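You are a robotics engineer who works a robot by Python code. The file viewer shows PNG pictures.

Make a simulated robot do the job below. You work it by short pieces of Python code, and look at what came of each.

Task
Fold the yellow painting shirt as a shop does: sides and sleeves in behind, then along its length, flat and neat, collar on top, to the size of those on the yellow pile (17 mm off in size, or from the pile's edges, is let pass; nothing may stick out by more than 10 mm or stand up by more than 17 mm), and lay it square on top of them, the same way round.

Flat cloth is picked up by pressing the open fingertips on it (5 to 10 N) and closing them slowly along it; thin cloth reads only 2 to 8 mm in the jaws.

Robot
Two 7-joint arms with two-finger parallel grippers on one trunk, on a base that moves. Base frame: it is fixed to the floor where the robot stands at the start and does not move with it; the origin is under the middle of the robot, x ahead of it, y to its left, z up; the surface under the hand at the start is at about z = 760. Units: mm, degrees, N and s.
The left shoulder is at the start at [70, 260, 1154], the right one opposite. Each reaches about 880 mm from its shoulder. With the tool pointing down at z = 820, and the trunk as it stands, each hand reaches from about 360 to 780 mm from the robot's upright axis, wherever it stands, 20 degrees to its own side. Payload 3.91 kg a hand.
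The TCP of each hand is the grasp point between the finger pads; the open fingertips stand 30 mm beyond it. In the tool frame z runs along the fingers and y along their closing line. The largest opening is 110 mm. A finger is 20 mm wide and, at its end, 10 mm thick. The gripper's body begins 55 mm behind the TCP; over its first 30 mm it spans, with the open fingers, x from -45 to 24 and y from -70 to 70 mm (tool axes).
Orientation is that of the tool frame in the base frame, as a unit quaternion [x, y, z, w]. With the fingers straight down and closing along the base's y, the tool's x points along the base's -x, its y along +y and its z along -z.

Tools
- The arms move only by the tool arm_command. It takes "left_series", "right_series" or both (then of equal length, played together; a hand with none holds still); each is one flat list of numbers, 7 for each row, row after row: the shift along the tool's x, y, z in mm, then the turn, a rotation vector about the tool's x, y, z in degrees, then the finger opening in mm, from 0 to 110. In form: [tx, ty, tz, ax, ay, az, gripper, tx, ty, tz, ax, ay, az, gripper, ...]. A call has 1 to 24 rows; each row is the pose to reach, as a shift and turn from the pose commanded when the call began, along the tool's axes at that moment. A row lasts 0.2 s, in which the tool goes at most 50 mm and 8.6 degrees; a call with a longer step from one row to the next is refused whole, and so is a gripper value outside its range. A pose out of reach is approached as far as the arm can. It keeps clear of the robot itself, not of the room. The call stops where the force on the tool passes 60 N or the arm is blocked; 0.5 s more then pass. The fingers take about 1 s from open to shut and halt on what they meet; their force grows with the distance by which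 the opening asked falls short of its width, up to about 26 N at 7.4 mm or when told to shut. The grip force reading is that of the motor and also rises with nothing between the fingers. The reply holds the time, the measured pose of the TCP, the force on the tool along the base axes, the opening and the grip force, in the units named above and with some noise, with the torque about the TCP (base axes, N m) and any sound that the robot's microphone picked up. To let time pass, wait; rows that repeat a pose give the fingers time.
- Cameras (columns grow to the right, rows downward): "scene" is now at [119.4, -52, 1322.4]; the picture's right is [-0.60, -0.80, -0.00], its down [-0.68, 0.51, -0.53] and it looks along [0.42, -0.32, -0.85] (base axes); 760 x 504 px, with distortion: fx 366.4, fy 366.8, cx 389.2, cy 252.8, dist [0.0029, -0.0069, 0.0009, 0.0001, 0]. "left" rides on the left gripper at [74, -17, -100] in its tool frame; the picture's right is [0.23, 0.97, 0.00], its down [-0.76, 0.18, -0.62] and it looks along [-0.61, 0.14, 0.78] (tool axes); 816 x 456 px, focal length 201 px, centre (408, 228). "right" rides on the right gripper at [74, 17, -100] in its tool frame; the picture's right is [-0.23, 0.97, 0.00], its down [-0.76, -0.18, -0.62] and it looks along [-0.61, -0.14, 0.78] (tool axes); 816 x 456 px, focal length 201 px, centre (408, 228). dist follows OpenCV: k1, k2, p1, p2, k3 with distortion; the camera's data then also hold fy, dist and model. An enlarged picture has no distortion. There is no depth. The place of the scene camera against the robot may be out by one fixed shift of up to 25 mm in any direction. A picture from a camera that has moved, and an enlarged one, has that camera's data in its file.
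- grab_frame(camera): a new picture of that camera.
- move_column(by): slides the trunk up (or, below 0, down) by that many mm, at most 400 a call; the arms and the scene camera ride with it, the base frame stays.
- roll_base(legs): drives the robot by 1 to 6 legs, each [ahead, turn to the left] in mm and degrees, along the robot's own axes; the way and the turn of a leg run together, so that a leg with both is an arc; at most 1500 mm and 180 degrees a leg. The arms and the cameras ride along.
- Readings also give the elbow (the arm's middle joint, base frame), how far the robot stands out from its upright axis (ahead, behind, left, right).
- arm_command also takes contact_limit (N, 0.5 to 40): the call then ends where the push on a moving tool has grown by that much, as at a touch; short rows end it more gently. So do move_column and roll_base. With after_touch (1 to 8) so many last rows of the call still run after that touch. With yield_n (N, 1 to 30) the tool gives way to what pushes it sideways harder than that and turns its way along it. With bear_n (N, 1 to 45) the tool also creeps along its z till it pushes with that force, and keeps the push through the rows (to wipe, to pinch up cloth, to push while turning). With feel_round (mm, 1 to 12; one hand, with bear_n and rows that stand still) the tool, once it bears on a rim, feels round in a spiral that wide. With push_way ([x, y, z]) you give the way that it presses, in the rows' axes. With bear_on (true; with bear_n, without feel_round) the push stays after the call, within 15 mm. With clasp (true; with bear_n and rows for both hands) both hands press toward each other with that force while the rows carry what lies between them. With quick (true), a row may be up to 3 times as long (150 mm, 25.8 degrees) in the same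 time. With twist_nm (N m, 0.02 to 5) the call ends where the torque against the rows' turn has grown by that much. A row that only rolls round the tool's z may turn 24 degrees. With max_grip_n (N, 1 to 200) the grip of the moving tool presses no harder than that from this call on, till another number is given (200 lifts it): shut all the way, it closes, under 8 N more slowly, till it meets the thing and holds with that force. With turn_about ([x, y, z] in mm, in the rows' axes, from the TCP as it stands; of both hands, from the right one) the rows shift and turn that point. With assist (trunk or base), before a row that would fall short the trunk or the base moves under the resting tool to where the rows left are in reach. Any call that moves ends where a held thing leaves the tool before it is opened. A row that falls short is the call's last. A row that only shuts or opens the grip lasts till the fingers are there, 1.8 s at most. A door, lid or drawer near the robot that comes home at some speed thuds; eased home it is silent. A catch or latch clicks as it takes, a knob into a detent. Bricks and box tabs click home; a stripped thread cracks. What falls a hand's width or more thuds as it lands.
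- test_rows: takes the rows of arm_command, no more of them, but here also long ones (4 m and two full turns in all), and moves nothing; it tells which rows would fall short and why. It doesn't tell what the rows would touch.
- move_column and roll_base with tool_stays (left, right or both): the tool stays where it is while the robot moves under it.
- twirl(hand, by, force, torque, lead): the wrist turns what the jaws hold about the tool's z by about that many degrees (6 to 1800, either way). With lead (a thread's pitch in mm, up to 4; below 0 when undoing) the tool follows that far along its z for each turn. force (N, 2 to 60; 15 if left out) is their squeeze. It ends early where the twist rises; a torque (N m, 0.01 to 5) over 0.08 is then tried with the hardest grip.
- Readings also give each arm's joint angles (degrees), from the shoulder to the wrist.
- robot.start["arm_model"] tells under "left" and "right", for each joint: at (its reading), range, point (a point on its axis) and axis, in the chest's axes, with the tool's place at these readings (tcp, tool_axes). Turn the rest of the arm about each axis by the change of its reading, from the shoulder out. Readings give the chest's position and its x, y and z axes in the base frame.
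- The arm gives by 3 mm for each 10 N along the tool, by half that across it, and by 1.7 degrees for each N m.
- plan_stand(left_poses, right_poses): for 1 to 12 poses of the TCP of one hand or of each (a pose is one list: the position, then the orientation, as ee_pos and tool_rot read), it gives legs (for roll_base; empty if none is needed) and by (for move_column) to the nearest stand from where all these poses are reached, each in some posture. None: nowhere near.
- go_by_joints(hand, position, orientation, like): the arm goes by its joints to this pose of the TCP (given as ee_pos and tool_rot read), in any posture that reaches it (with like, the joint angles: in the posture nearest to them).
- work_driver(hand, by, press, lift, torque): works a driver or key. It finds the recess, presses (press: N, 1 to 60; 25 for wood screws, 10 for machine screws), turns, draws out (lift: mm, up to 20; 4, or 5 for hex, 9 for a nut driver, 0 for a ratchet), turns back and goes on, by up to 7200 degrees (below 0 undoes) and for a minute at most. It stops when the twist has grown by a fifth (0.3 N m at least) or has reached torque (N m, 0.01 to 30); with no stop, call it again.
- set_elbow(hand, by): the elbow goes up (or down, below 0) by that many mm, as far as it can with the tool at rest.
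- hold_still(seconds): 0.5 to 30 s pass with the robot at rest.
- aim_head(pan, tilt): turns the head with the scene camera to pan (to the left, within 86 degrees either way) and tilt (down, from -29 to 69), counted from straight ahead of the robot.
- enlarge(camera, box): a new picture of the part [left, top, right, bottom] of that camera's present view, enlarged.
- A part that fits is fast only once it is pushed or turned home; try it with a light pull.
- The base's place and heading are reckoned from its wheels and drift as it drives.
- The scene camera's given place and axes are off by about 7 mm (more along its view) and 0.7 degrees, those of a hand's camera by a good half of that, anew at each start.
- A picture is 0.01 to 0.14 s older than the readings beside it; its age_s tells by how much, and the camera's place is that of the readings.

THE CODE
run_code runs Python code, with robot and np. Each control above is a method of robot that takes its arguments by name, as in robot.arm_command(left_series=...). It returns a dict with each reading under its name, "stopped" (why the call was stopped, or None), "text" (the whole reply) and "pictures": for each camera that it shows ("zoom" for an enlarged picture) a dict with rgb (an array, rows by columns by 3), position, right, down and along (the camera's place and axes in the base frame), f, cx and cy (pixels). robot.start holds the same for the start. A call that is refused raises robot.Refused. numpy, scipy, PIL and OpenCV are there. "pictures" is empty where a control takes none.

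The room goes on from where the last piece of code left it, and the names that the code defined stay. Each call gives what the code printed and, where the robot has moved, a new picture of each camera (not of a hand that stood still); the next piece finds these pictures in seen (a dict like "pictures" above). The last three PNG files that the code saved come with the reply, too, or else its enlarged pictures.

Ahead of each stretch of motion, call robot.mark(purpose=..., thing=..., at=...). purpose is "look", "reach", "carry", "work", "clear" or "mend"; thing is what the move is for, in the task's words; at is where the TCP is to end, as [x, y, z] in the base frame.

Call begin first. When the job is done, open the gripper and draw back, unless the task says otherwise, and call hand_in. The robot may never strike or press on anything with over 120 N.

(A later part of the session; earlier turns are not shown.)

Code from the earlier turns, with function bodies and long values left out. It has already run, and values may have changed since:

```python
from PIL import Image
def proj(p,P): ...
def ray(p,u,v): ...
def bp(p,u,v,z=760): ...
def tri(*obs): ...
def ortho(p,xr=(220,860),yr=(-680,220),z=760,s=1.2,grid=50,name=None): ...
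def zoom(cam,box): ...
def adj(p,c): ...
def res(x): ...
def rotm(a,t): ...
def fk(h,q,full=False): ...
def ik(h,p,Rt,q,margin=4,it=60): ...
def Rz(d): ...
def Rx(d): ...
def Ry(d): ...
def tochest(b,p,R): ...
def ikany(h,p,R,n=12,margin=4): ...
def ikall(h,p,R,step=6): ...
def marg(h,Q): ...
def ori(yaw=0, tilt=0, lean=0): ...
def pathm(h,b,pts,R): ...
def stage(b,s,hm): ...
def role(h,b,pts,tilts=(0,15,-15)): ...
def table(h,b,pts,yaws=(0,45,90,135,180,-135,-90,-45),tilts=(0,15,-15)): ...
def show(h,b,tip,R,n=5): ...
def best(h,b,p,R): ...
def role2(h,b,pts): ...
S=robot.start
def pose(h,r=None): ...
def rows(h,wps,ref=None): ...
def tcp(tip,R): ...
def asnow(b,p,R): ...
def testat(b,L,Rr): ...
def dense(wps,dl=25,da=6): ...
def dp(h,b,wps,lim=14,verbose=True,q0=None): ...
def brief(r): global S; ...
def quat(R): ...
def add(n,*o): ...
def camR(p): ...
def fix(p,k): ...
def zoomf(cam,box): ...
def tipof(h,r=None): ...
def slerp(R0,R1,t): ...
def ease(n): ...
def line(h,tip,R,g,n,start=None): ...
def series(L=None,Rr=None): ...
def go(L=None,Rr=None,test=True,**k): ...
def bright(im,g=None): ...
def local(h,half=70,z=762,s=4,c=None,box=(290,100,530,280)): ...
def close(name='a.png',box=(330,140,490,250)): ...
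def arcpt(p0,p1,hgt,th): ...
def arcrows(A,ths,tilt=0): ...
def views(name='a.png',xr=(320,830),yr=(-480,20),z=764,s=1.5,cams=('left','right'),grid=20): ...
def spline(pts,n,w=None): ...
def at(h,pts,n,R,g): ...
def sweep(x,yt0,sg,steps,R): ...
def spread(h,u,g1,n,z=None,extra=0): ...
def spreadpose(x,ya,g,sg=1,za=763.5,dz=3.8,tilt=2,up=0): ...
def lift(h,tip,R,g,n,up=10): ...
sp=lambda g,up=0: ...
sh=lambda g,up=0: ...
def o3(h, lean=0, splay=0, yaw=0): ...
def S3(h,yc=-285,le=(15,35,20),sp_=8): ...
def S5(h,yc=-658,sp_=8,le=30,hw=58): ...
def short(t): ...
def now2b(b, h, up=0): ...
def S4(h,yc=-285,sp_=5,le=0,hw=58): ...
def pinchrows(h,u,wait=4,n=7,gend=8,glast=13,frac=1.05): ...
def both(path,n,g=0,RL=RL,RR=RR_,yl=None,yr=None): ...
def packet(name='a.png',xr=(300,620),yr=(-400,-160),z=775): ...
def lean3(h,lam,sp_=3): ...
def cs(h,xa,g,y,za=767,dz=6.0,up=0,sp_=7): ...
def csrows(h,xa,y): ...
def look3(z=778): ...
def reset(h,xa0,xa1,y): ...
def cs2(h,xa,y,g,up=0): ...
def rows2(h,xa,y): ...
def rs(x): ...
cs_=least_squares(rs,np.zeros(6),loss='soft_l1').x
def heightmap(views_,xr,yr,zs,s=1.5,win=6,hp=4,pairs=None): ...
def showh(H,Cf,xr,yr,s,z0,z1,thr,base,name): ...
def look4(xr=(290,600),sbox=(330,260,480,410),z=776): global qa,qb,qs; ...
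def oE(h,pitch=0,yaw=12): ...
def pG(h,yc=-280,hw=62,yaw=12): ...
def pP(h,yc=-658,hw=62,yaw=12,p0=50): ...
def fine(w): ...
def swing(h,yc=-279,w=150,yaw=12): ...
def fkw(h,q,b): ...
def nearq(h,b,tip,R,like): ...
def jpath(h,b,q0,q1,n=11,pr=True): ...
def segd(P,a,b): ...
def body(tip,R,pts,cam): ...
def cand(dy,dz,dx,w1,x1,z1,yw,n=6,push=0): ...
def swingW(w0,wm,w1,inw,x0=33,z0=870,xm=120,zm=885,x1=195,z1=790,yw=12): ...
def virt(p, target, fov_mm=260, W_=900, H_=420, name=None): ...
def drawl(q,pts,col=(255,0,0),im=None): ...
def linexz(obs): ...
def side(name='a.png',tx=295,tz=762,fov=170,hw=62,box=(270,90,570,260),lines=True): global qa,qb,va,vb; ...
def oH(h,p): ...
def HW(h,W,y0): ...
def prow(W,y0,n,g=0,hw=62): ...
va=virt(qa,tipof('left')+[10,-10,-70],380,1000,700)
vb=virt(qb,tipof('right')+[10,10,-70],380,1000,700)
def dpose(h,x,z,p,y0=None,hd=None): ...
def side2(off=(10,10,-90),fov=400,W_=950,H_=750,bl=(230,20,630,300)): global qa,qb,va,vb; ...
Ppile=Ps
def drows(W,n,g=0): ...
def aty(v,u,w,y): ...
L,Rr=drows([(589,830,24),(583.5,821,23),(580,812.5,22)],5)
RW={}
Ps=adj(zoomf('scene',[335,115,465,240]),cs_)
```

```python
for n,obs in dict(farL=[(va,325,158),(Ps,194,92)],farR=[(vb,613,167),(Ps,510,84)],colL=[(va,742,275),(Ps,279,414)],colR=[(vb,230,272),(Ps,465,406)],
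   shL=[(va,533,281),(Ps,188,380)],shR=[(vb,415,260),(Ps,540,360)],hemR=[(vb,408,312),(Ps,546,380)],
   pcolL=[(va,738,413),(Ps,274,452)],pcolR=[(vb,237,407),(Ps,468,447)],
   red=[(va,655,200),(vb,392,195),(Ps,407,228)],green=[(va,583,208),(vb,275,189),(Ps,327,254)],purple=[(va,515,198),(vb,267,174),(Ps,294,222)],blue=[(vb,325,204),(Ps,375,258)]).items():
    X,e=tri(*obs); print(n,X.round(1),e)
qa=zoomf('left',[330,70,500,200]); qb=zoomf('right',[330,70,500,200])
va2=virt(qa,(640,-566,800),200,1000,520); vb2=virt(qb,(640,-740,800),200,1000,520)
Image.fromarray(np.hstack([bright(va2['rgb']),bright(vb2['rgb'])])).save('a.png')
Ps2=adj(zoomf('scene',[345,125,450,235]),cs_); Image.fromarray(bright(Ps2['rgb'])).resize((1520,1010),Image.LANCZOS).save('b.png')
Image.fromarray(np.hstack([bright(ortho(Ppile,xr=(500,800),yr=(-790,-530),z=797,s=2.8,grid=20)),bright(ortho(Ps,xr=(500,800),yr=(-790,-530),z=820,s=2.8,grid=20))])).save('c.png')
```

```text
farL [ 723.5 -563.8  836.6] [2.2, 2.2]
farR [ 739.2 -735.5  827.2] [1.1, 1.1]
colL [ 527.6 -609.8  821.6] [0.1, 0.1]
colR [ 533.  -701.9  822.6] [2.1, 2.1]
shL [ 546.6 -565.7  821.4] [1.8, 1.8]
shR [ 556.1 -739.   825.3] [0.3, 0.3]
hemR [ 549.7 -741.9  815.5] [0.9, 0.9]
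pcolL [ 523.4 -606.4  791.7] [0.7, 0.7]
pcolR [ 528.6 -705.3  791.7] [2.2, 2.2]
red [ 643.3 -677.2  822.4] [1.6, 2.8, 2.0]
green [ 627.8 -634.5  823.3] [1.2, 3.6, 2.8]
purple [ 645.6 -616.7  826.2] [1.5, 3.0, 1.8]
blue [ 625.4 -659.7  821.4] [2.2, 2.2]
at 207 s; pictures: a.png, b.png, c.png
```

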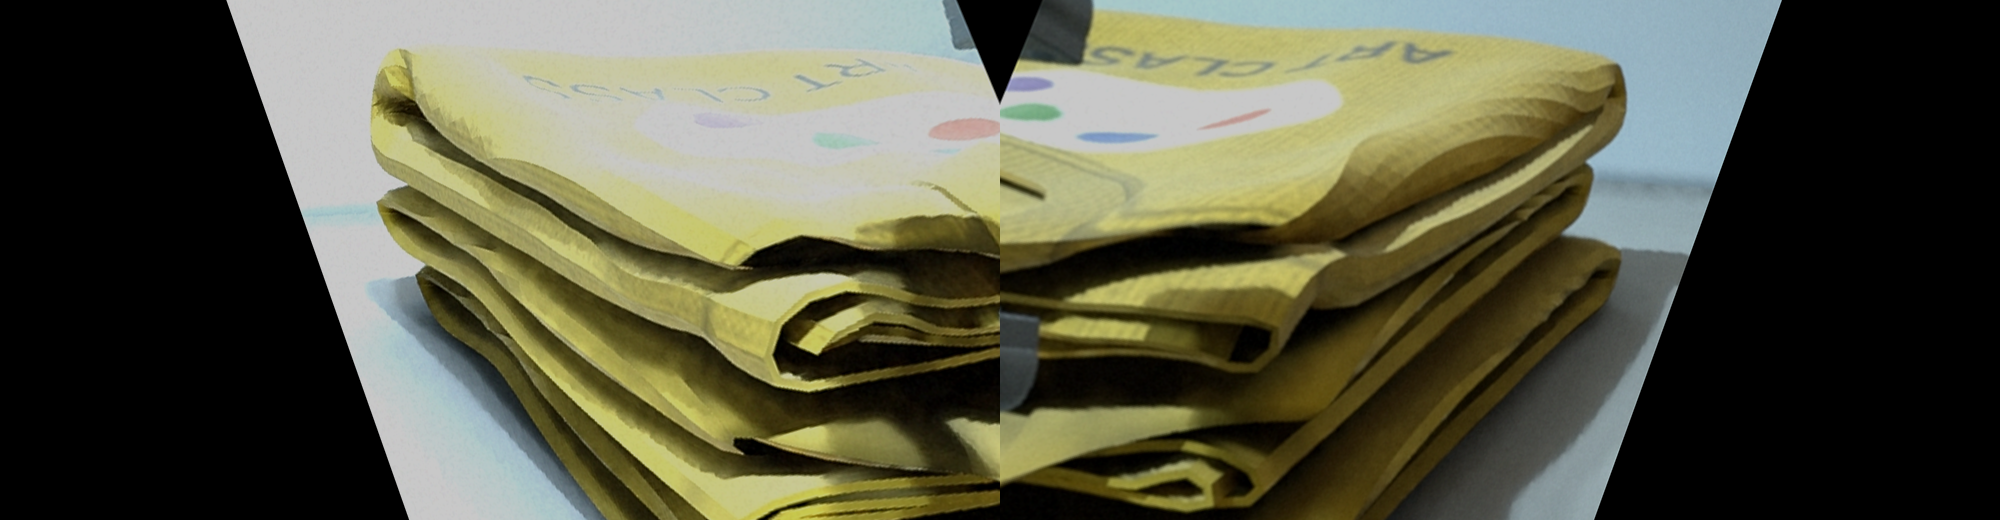

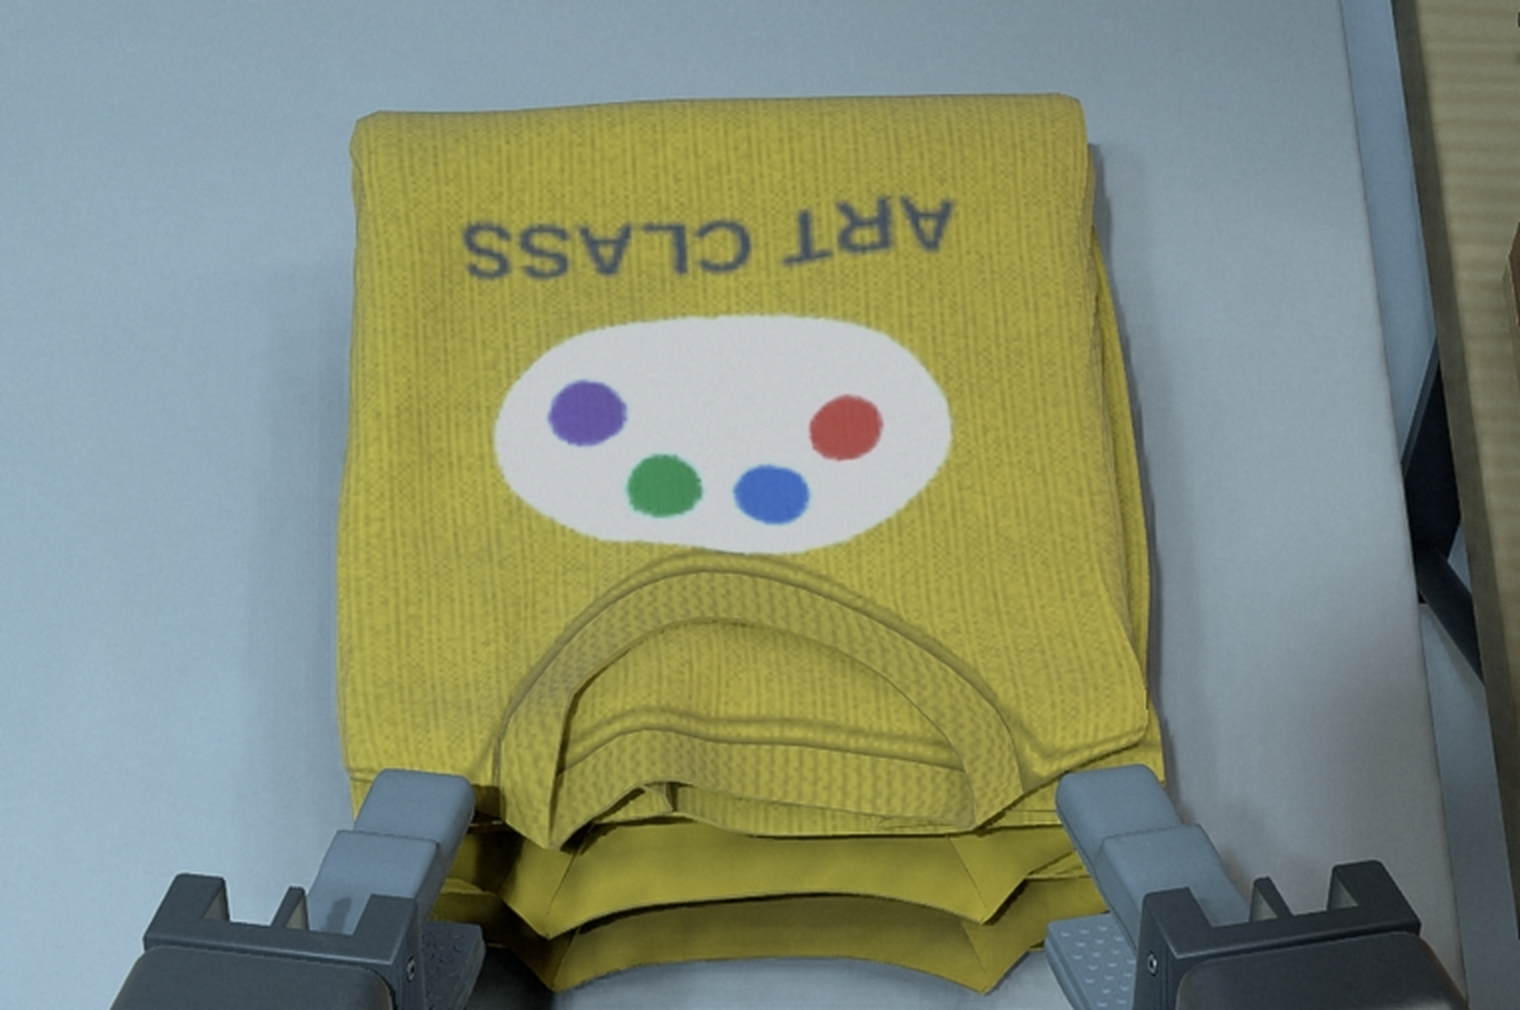

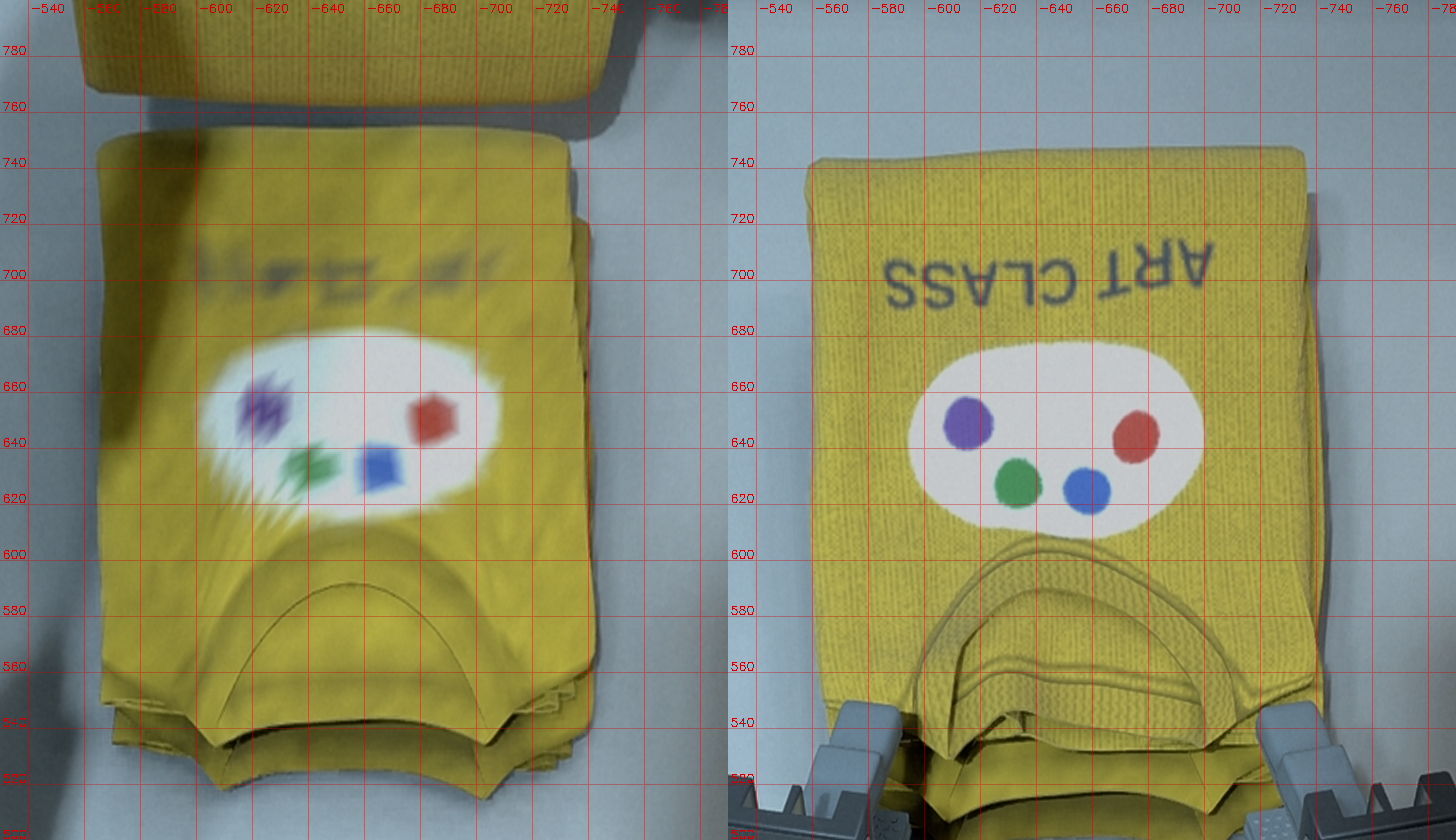

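```python
qa=zoomf('left',[400,70,520,260]); qb=zoomf('right',[320,70,440,260])
def atx(v,u,w,x):
    d=ray(v,u,w); return (v['position']+d*(x-v['position'][0])/d[0]).round(1)
for u,w in[(405,49),(500,51),(600,54),(700,55),(800,54),(900,57),(990,68)]: print('L',atx(va2,u,w,727),atx(va2,u,w,737))
for u,w in[(95,10),(200,15),(300,21),(400,29),(500,41),(600,58)]: print('R',atx(vb2,u,w,727),atx(vb2,u,w,737))
ca=zoomf('left',[340,130,480,270]); cb=zoomf('right',[336,130,476,270])
va3=virt(ca,(545,-640,820),150,1000,400); vb3=virt(cb,(545,-660,820),150,1000,400)
Image.fromarray(np.vstack([bright(va3['rgb']),bright(vb3['rgb'])])).save('a.png')
fa=zoomf('left',[425,75,495,130]); v=virt(fa,(725,-570,815),90,1000,700); Image.fromarray(v['rgb']).save('b.png')
print(ca['position'],cb['position'])
```

```text
L [ 727.  -569.5  835.8] [ 737.  -572.1  835. ]
L [ 727.  -595.4  834.7] [ 737.  -598.7  833.9]
L [ 727.  -624.   833.2] [ 737.  -628.2  832.4]
L [ 727.  -654.2  832.2] [ 737.  -659.4  831.4]
L [ 727.  -686.1  831.7] [ 737.  -692.3  830.8]
L [ 727. -720.  830.] [ 737.  -727.3  829.1]
L [ 727.  -752.6  825.9] [ 737.  -760.8  824.9]
R [ 727.  -580.7  839.2] [ 737.  -573.   838.3]
R [ 727.  -616.7  838.7] [ 737.  -610.1  837.8]
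R [ 727.  -648.9  837.9] [ 737.  -643.3  837. ]
R [ 727.  -679.3  836.6] [ 737.  -674.7  835.7]
R [ 727.  -708.   834.4] [ 737.  -704.4  833.4]
R [ 727.  -735.4  831. ] [ 737.  -732.5  829.8]
[ 405.99473726 -487.05522611  859.33637737] [ 408.79527307 -824.95777987  867.23966312]
at 207 s; pictures: a.png, b.png
```

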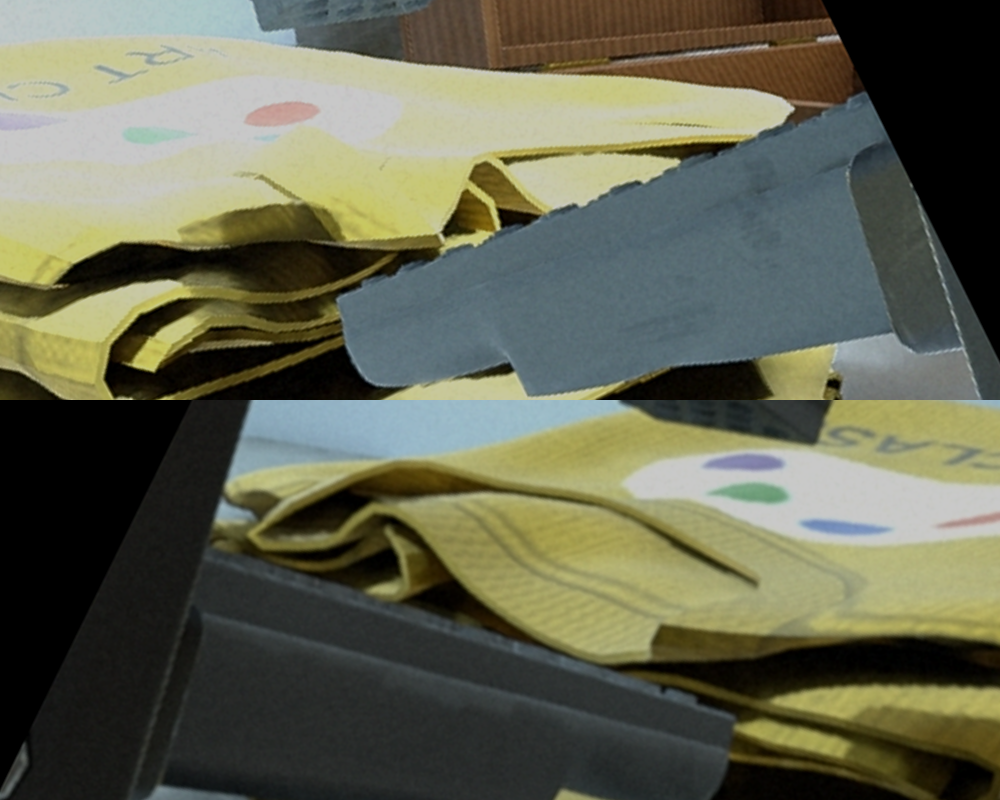

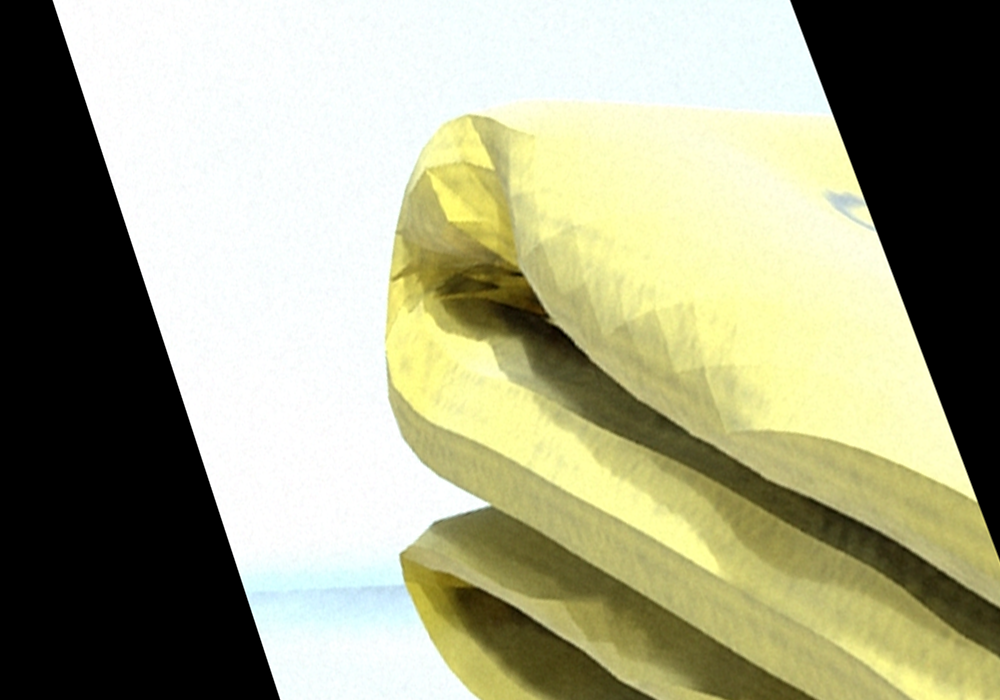

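```python
def oP(h,p,yw=5): return Rz(2)@Ry(p)@oE(h,0,yw)
bP=(S['chest position'][0],S['chest position'][1],S['robot x, y, heading'][2],S['chest position'][2])
for p_ in(70,80,88):
  for yw in(4,10):
    L=[((560,-582,885),oP('left',35,10)),((680,-579,885),oP('left',p_-12,yw)),((733,-579,860),oP('left',p_,yw)),((733,-579,808),oP('left',p_,yw)),((735,-622,850),oP('left',p_,12)),((735,-622,808),oP('left',p_,12))]
    Rr=[((560,-724,885),oP('right',35,10)),((688,-720,885),oP('right',p_-12,yw)),((741,-720,860),oP('right',p_,yw)),((741,-720,808),oP('right',p_,yw)),((739,-680,850),oP('right',p_,12)),((739,-680,808),oP('right',p_,12))]
    print(p_,yw,short(testat(bP,L,Rr)))
for p_ in (70,80,88):
    R=oP('right',p_,4); t=np.array([741,-720,808.]); print(p_,'cam',(tcp(t,R)+R@[74,17,-100]).round(),'wrist',(t-220*R[:,2]).round())
print('hinge',bp(adj(fix(seen['scene'],'scene'),cs_),484,138,820).round(), 'box corner',bp(adj(fix(seen['scene'],'scene'),cs_),513,307,820).round())
```

```text
70 4 every row is in reach
70 10 every row is in reach
80 4 left hand would fall short: row 6 (row 6: the arm is stretched; short by 20.0 mm and 0.0 degrees | right hand would fall short: row 4, 5, 6 (row 4: the arm is stretched; short by 39.0 mm and 0.0 degrees
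80 10 left hand would fall short: row 6 (row 6: the arm is stretched; short by 20.0 mm and 0.0 degrees | right hand would fall short: row 4, 5, 6 (row 4: the arm is stretched; short by 31.0 mm and 0.0 degrees
88 4 left hand would fall short: row 3, 4, 5, 6 (row 3: the arm is stretched; short by 7.0 mm and 1.0 degrees | right hand would fall short: row 3, 4, 5, 6 (row 3: the arm is stretched; short by 16.0 mm and 3.0 degrees
88 10 left hand would fall short: row 3, 4, 5, 6 (row 3: the arm is stretched; short by 4.0 mm and 1.0 degrees | right hand would fall short: row 3, 4, 5, 6 (row 3: the arm is stretched; short by 15.0 mm and 3.0 degrees
70 cam [ 685. -805.  919.] wrist [ 667. -738. 1014.]
80 cam [ 706. -804.  928.] wrist [ 703. -737. 1024.]
88 cam [ 723. -804.  932.] wrist [ 734. -736. 1027.]
hinge [ 738. -851.  820.] box corner [ 342. -853.  820.]
at 207 s; pictures: scene
```

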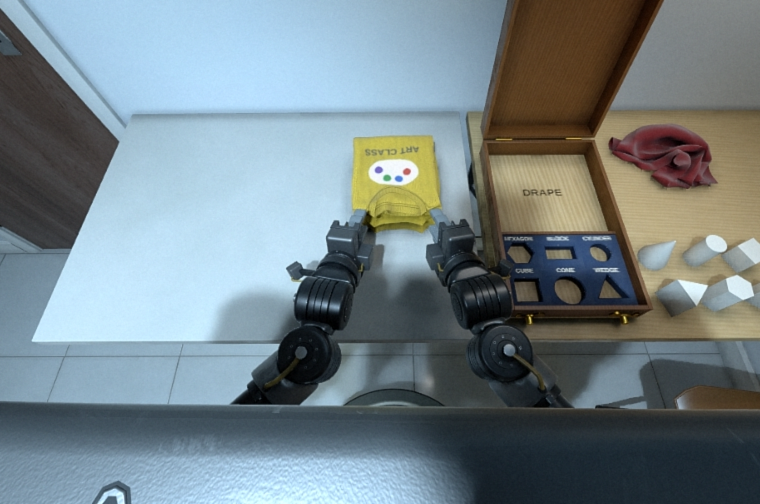

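```python
robot.mark(purpose='work',thing='yellow painting shirt',at=[725,-577,843])
PT={'left':np.array([737,-578.,0]),'right':np.array([746,-721.,0])}
RW={}
for h,sg in(('left',1),('right',-1)):
    t=tipof(h);R0=pose(h)[1];R1=oP(h,67,5);e=PT[h]
    pts=spline([t,[555,t[1],872],[660,(t[1]+e[1])/2,885],[e[0]-8,e[1],862],[e[0],e[1],843]],12)
    RW[h]=[(p_,slerp(R0,R1,min(1,(k+1)/9)),max(4,27-3.3*(k+1))) for k,p_ in enumerate(pts)]
print([np.round(x[0]).tolist() for x in RW['left']])
r=go(RW['left'],RW['right'])
if r and not r['stopped']:
    A=[[(PT[h]+[0,0,z],oP(h,67,5),4) for z in(838,833,828,824,820,817,814,811,809)] for h in('left','right')]
    r=go(*A,contact_limit=6)
    side2(off=(-10,0,-5),fov=170,H_=650,bl=(290,100,530,280))
```

```text
[[527.0, -586.0, 847.0], [539.0, -586.0, 859.0], [555.0, -586.0, 872.0], [575.0, -586.0, 881.0], [598.0, -585.0, 886.0], [625.0, -584.0, 887.0], [653.0, -583.0, 885.0], [682.0, -581.0, 883.0], [706.0, -579.0, 878.0], [723.0, -578.0, 869.0], [732.0, -578.0, 855.0], [737.0, -578.0, 843.0]]
t 210.0 stop: None base [4.2, -645.1, -0.9] chest z 1287.5
  left tip [ 737.  -577.9  843.5] z-ax [ 0.4  -0.07 -0.92] y-ax [0.92 0.03 0.4 ] F [-0.2, -0.3, -0.1] open 4.8 grip 0.0 q [44, -16, -8, 50, 26, -70, -99]
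  right tip [ 746.4 -721.6  842.5] z-ax [ 0.39  0.1  -0.92] y-ax [-0.92 -0.03 -0.39] F [-0.1, 0.4, 0.1] open 3.6 grip 0.2 q [47, -14, -8, 45, 11, -69, -90]
["left joints allow a turn about the tool's z of: [250.0, 0.0]", "right joints allow a turn about the tool's z of: [20.0, -240.0]"]
t 212.6 stop: stopped in row 9 (left hand): the force on the tool changed by as much as was asked; the commanded pose now lies on the row's line, as far along as the tool got base [4.3, -645.1, -0.9] chest z 1287.4
  left tip [ 736.9 -578.1  817.5] z-ax [ 0.39 -0.08 -0.92] y-ax [0.92 0.03 0.39] F [-0.6, -0.1, 2.8] open 4.8 grip 0.1 q [44, -16, -5, 44, 23, -65, -97]
  right tip [ 745.2 -720.8  816.3] z-ax [ 0.39  0.1  -0.92] y-ax [-0.92 -0.03 -0.4 ] F [0.2, 0.5, 1.9] open 3.6 grip 0.1 q [47, -14, -7, 39, 10, -64, -88]
["left joints allow a turn about the tool's z of: [240.0, 0.0]", "right joints allow a turn about the tool's z of: [30.0, -170.0]", "stopped in row 9 (left hand): the force on the tool changed by as much as was asked; the commanded pose now lies on the row's line, as far along as the tool got"]
at 213 s; pictures: scene, right, left, a.png
```

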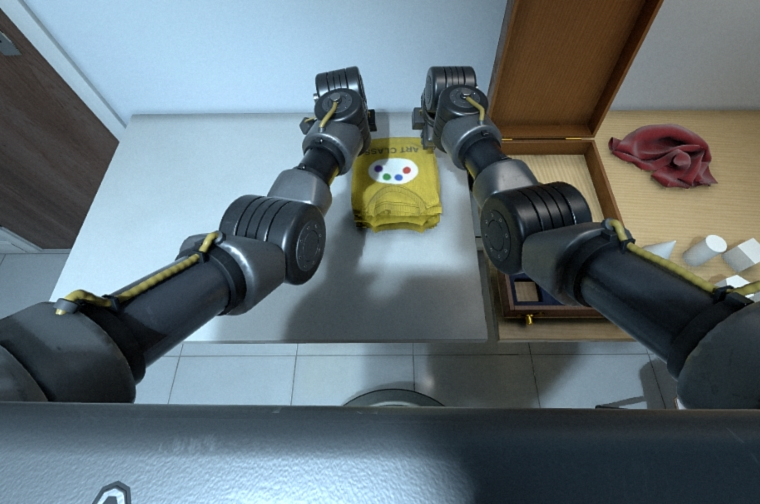

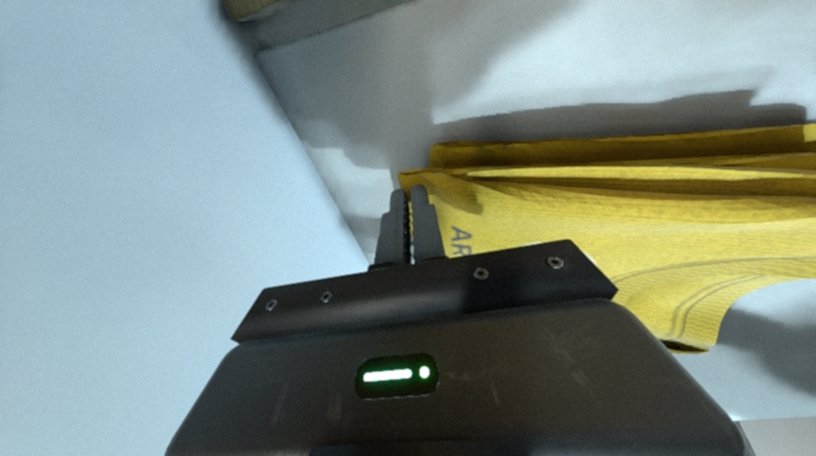

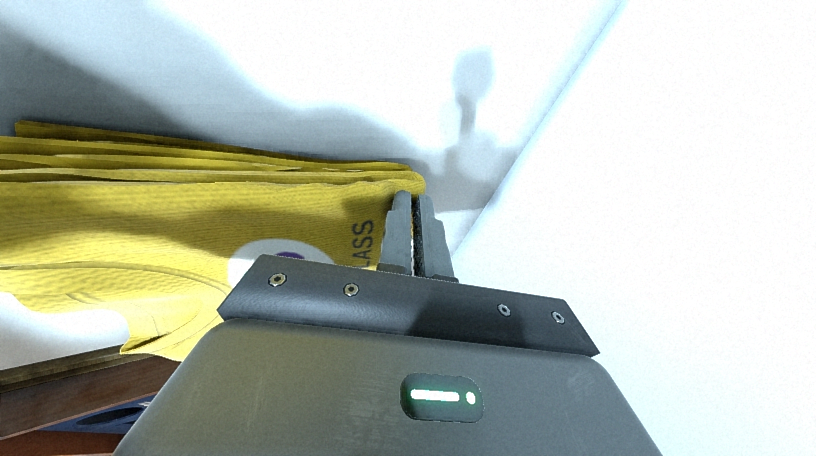

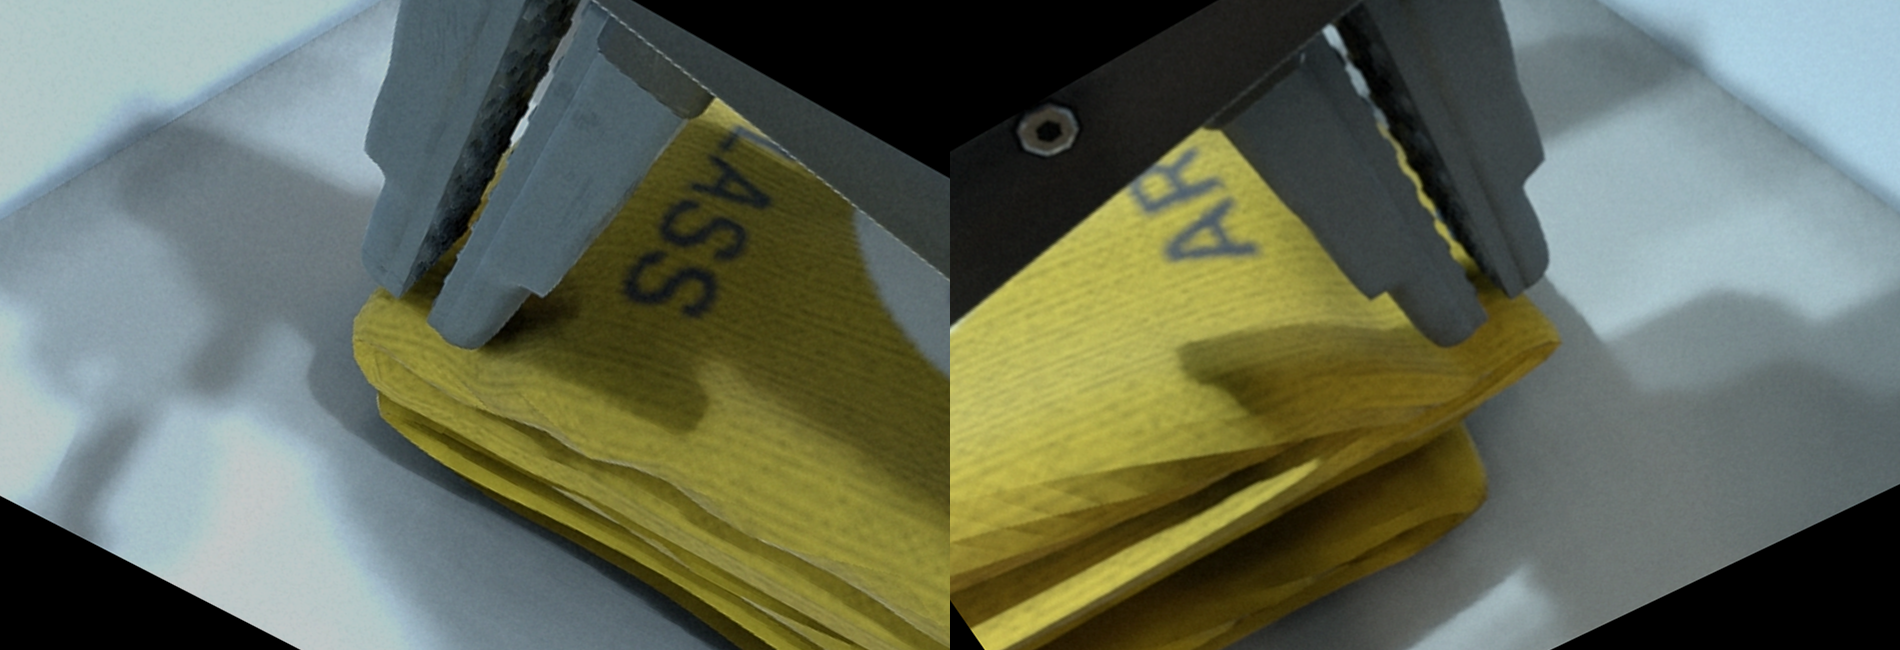

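```python
robot.mark(purpose='work',thing='yellow painting shirt',at=[727,-615,845])
PT={'left':np.array([738.5,-621.,0]),'right':np.array([743,-679.,0])}
RW={}
for h,sg in(('left',1),('right',-1)):
    t=tipof(h);R0=pose(h)[1];R1=oP(h,66,13);e=PT[h]
    pts=spline([t,t+[0,0,22],[(t[0]+e[0])/2,t[1]+(e[1]-t[1])*.45,853],[e[0],e[1],848]],7)
    RW[h]=[(p_,slerp(R0,R1,np.clip((k-1)/4,0,1)),4) for k,p_ in enumerate(pts)]
print([np.round(x[0]).tolist() for x in RW['left']])
r=go(RW['left'],RW['right'])
side2(off=(-10,-30,-30),fov=190,H_=700,bl=(280,50,540,260))
Ps=adj(zoomf('scene',[335,115,465,240]),cs_); Image.fromarray(bright(Ps['rgb'])).save('b.png')
```

```text
[[737.0, -577.0, 825.0], [737.0, -577.0, 835.0], [737.0, -582.0, 845.0], [737.0, -593.0, 852.0], [738.0, -605.0, 853.0], [738.0, -614.0, 851.0], [738.0, -621.0, 848.0]]
t 215.3 stop: None base [4.3, -645.1, -0.9] chest z 1287.7
  left tip [ 738.8 -620.8  846.1] z-ax [ 0.41 -0.21 -0.89] y-ax [0.91 0.04 0.41] F [0.0, -0.4, -0.4] open 4.8 grip 0.1 q [46, -9, -14, 49, -21, -66, -51]
  right tip [ 744.  -679.   846.9] z-ax [ 0.38  0.24 -0.89] y-ax [-0.92 -0.03 -0.4 ] F [-0.2, 0.4, -0.4] open 3.6 grip 0.0 q [47, -18, 0, 44, 4, -67, -90]
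["left joints allow a turn about the tool's z of: [180.0, -60.0]", "right joints allow a turn about the tool's z of: [0.0, -240.0]"]
at 215 s; pictures: scene, right, left, a.png, b.png
```

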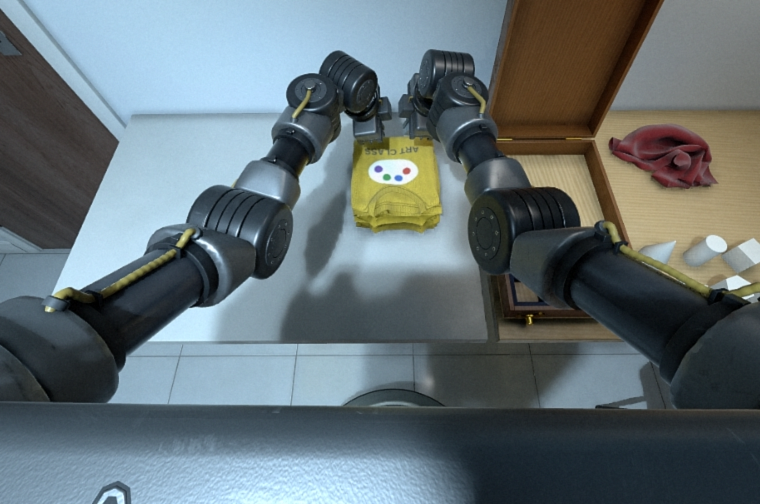

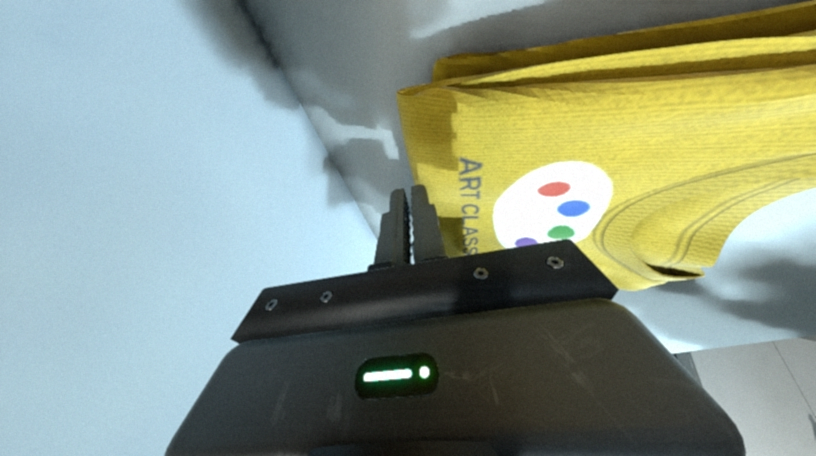

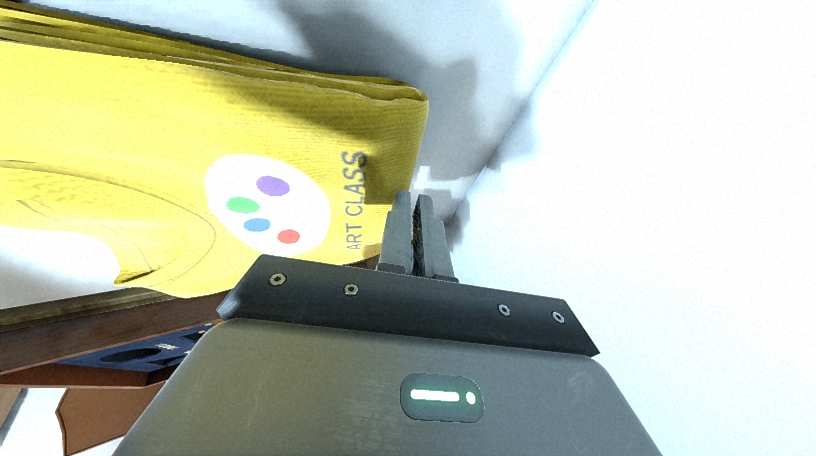

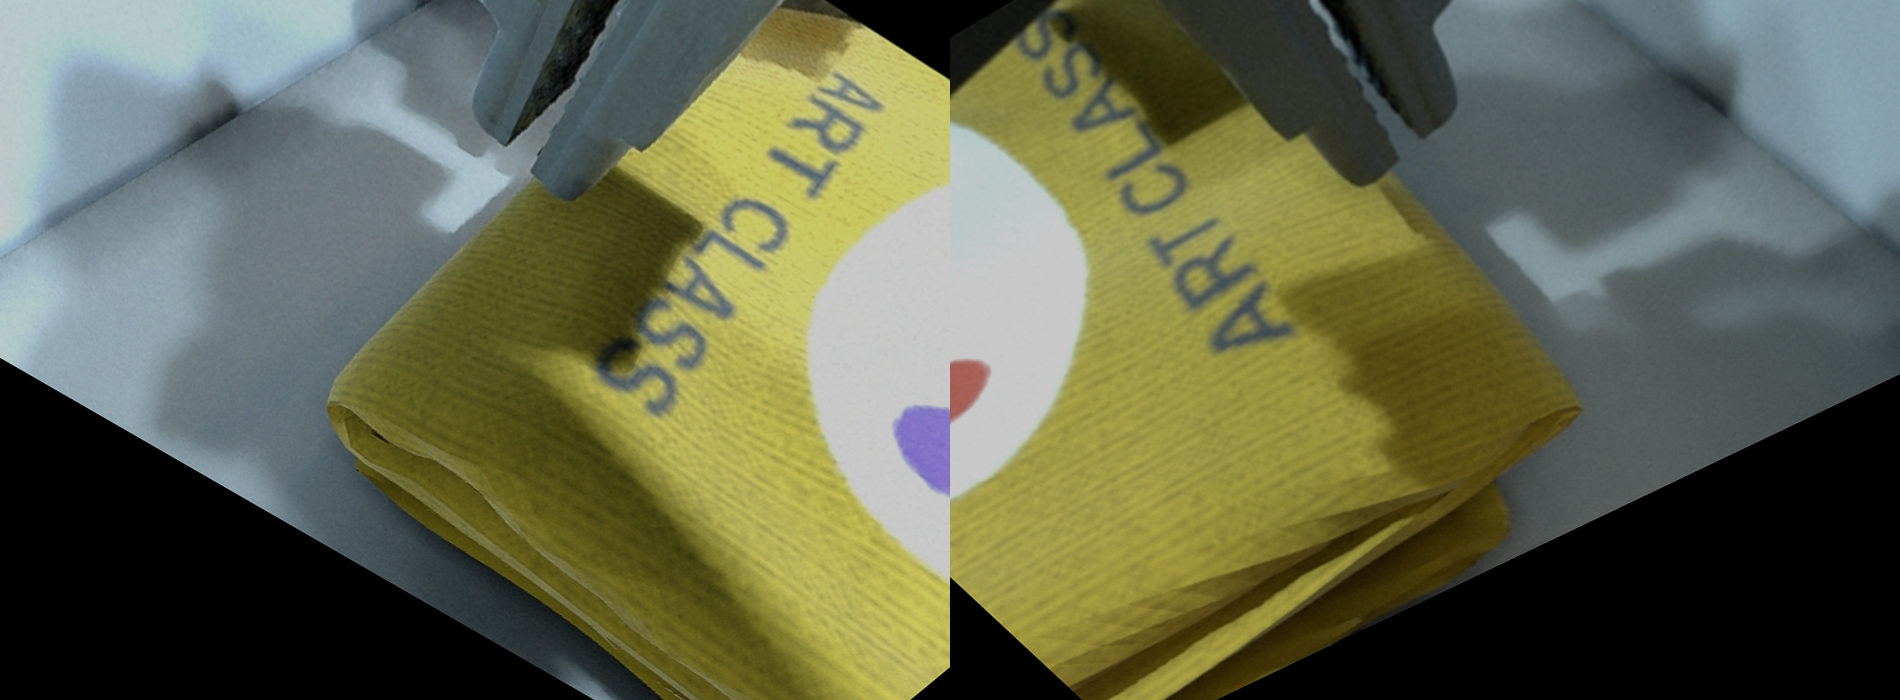

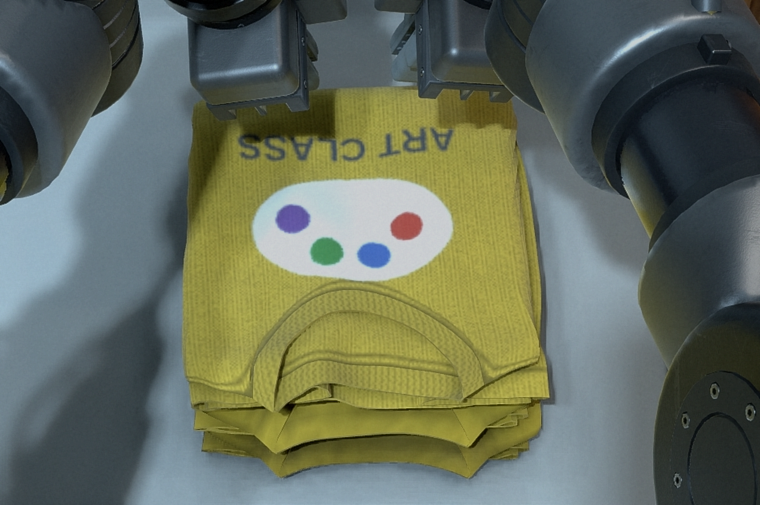

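```python
robot.mark(purpose='work',thing='yellow painting shirt',at=[727,-615,843])
A=[[(PT[h]+[0,0,z],oP(h,66,13),4) for z in(841,835,830,825,821,817,814,811,808)] for h in('left','right')]
r=go(*A,contact_limit=6)
side2(off=(-10,-10,-5),fov=190,H_=700,bl=(280,70,540,280))
```

```text
t 217.7 stop: stopped in row 9 (left hand): the force on the tool changed by as much as was asked; the commanded pose now lies on the row's line, as far along as the tool got base [4.3, -645.1, -0.9] chest z 1287.6
  left tip [ 738.5 -621.4  817. ] z-ax [ 0.41 -0.22 -0.89] y-ax [0.91 0.03 0.41] F [0.0, 0.0, 2.8] open 4.8 grip 0.1 q [46, -9, -16, 42, -19, -60, -52]
  right tip [ 743.  -679.4  816.7] z-ax [ 0.39  0.24 -0.89] y-ax [-0.91 -0.03 -0.41] F [0.0, 0.3, 2.6] open 3.4 grip 0.0 q [47, -17, 0, 38, 3, -60, -89]
["left joints allow a turn about the tool's z of: [180.0, -60.0]", "right joints allow a turn about the tool's z of: [0.0, -240.0]", "stopped in row 9 (left hand): the force on the tool changed by as much as was asked; the commanded pose now lies on the row's line, as far along as the tool got"]
at 218 s; pictures: scene, right, left, a.png
```

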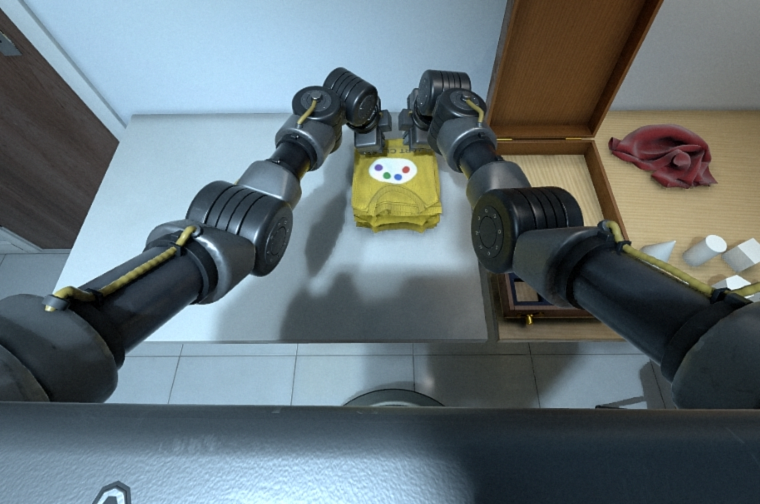

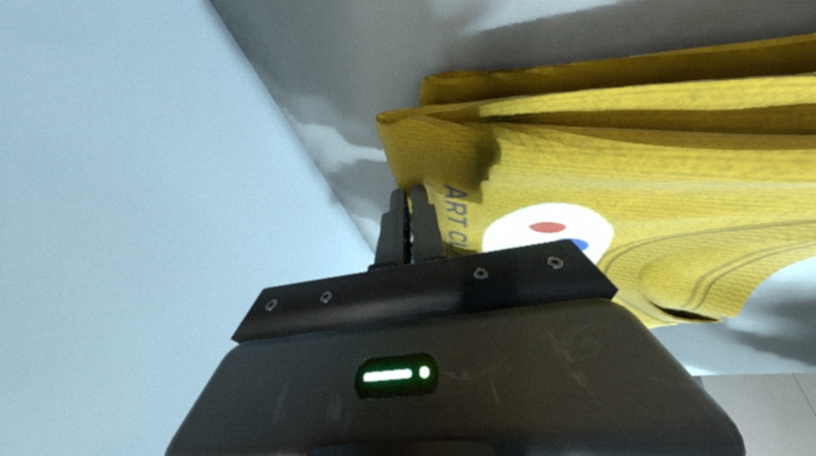

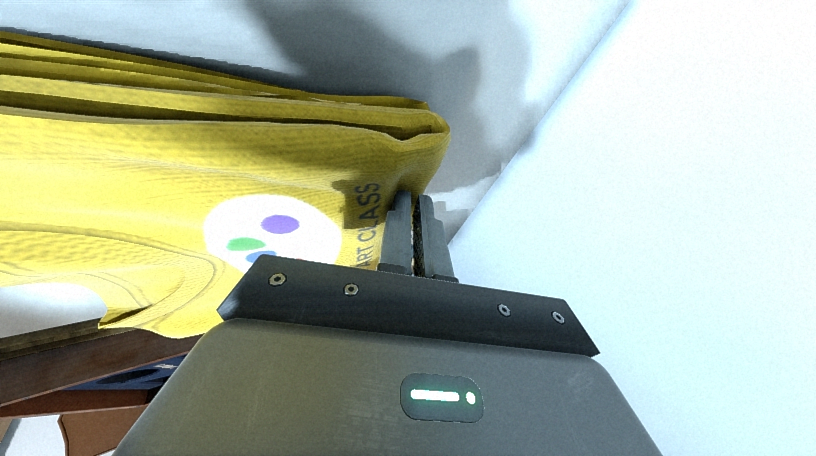

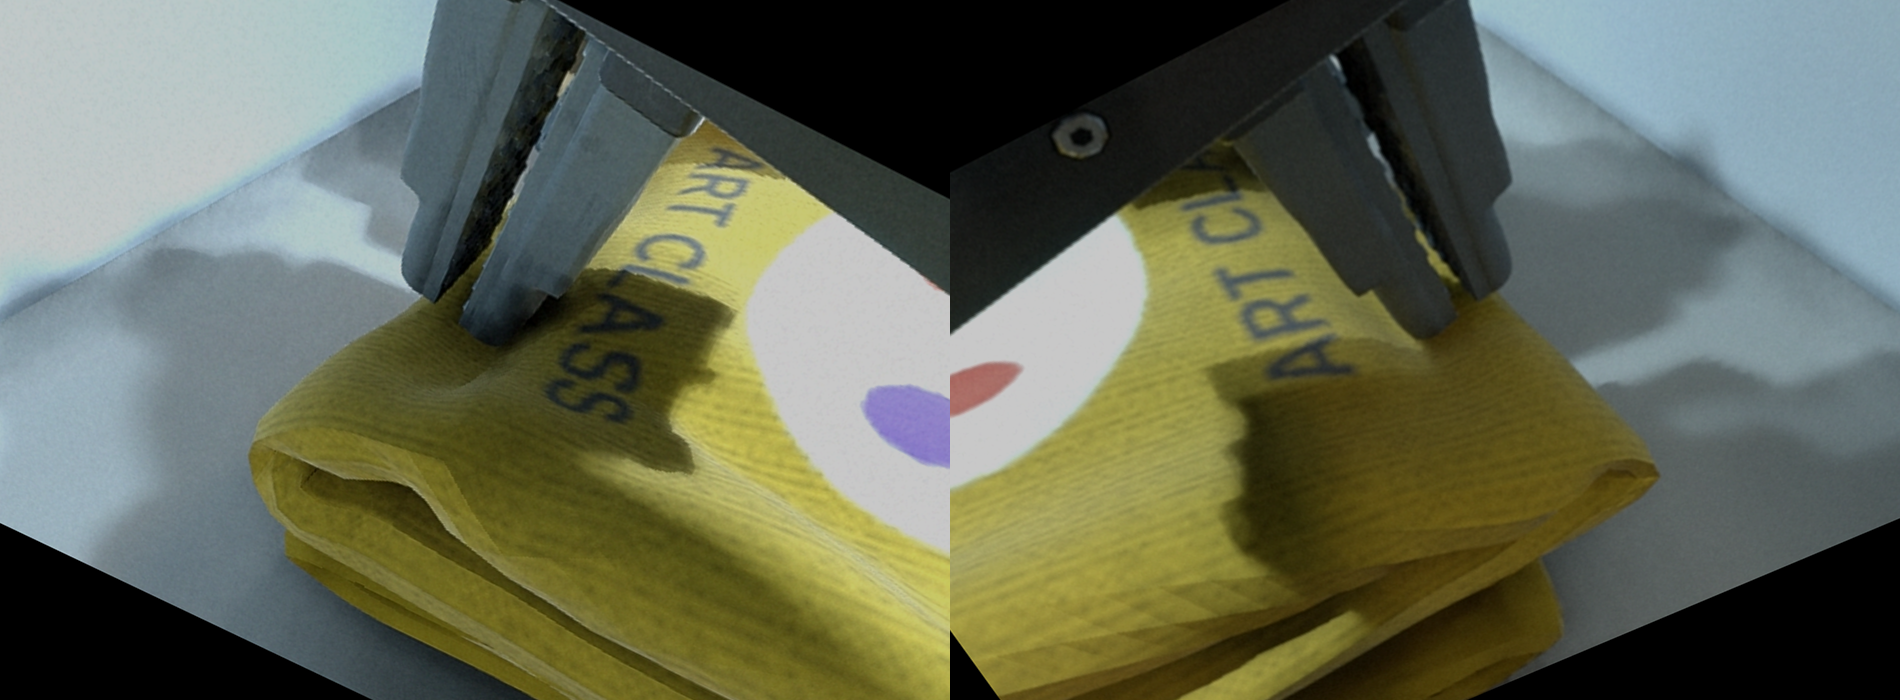

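```python
robot.mark(purpose='clear',thing='yellow painting shirt',at=[460,-565,862])
RW={}
for h,sg in(('left',1),('right',-1)):
    t=tipof(h);R0=pose(h)[1];R1=oP(h,20,12);e=np.array([488,-655+sg*82,852.])
    pts=spline([t,t+[-1,0,24],[705,t[1]+sg*8,876],[600,e[1]-sg*20,880],e],13)
    RW[h]=[(p_,slerp(R0,R1,np.clip((k-2)/9.5,0,1)),float(np.clip(4+(k-3)*7,4,50))) for k,p_ in enumerate(pts)]
print([np.round(x[0]).tolist() for x in RW['left']])
r=go(RW['left'],RW['right'])
qa=zoomf('left',[320,70,500,240]); qb=zoomf('right',[316,70,496,240])
va2=virt(qa,(630,-625,805),270,1400,520); vb2=virt(qb,(630,-685,805),270,1400,520)
Image.fromarray(np.vstack([bright(va2['rgb']),bright(vb2['rgb'])])).save('a.png')
Ps=adj(zoomf('scene',[345,125,450,235]),cs_); Image.fromarray(bright(Ps['rgb'])).resize((1520,1010),Image.LANCZOS).save('b.png')
```

```text
[[739.0, -622.0, 831.0], [735.0, -621.0, 848.0], [721.0, -617.0, 866.0], [699.0, -612.0, 879.0], [673.0, -607.0, 886.0], [645.0, -601.0, 887.0], [617.0, -596.0, 883.0], [589.0, -591.0, 878.0], [563.0, -586.0, 872.0], [539.0, -582.0, 866.0], [518.0, -578.0, 860.0], [501.0, -575.0, 856.0], [488.0, -573.0, 852.0]]
t 220.8 stop: None base [4.3, -645.1, -0.9] chest z 1288.5
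  left tip [ 487.8 -572.9  851. ] z-ax [ 0.93 -0.17 -0.34] y-ax [0.34 0.01 0.94] F [0.5, -0.6, -0.4] open 49.8 grip 0.1 q [18, 20, -88, 107, 75, -37, -78]
  right tip [ 487.3 -738.   851.1] z-ax [ 0.91  0.23 -0.34] y-ax [-0.35 -0.02 -0.94] F [-0.1, 0.6, -0.3] open 49.6 grip 0.1 q [-8, 12, -42, 112, 28, -28, -86]
["left joints allow a turn about the tool's z of: [90.0, -270.0]", "right joints allow a turn about the tool's z of: [190.0, -90.0]"]
at 221 s; pictures: scene, right, left, a.png, b.png
```

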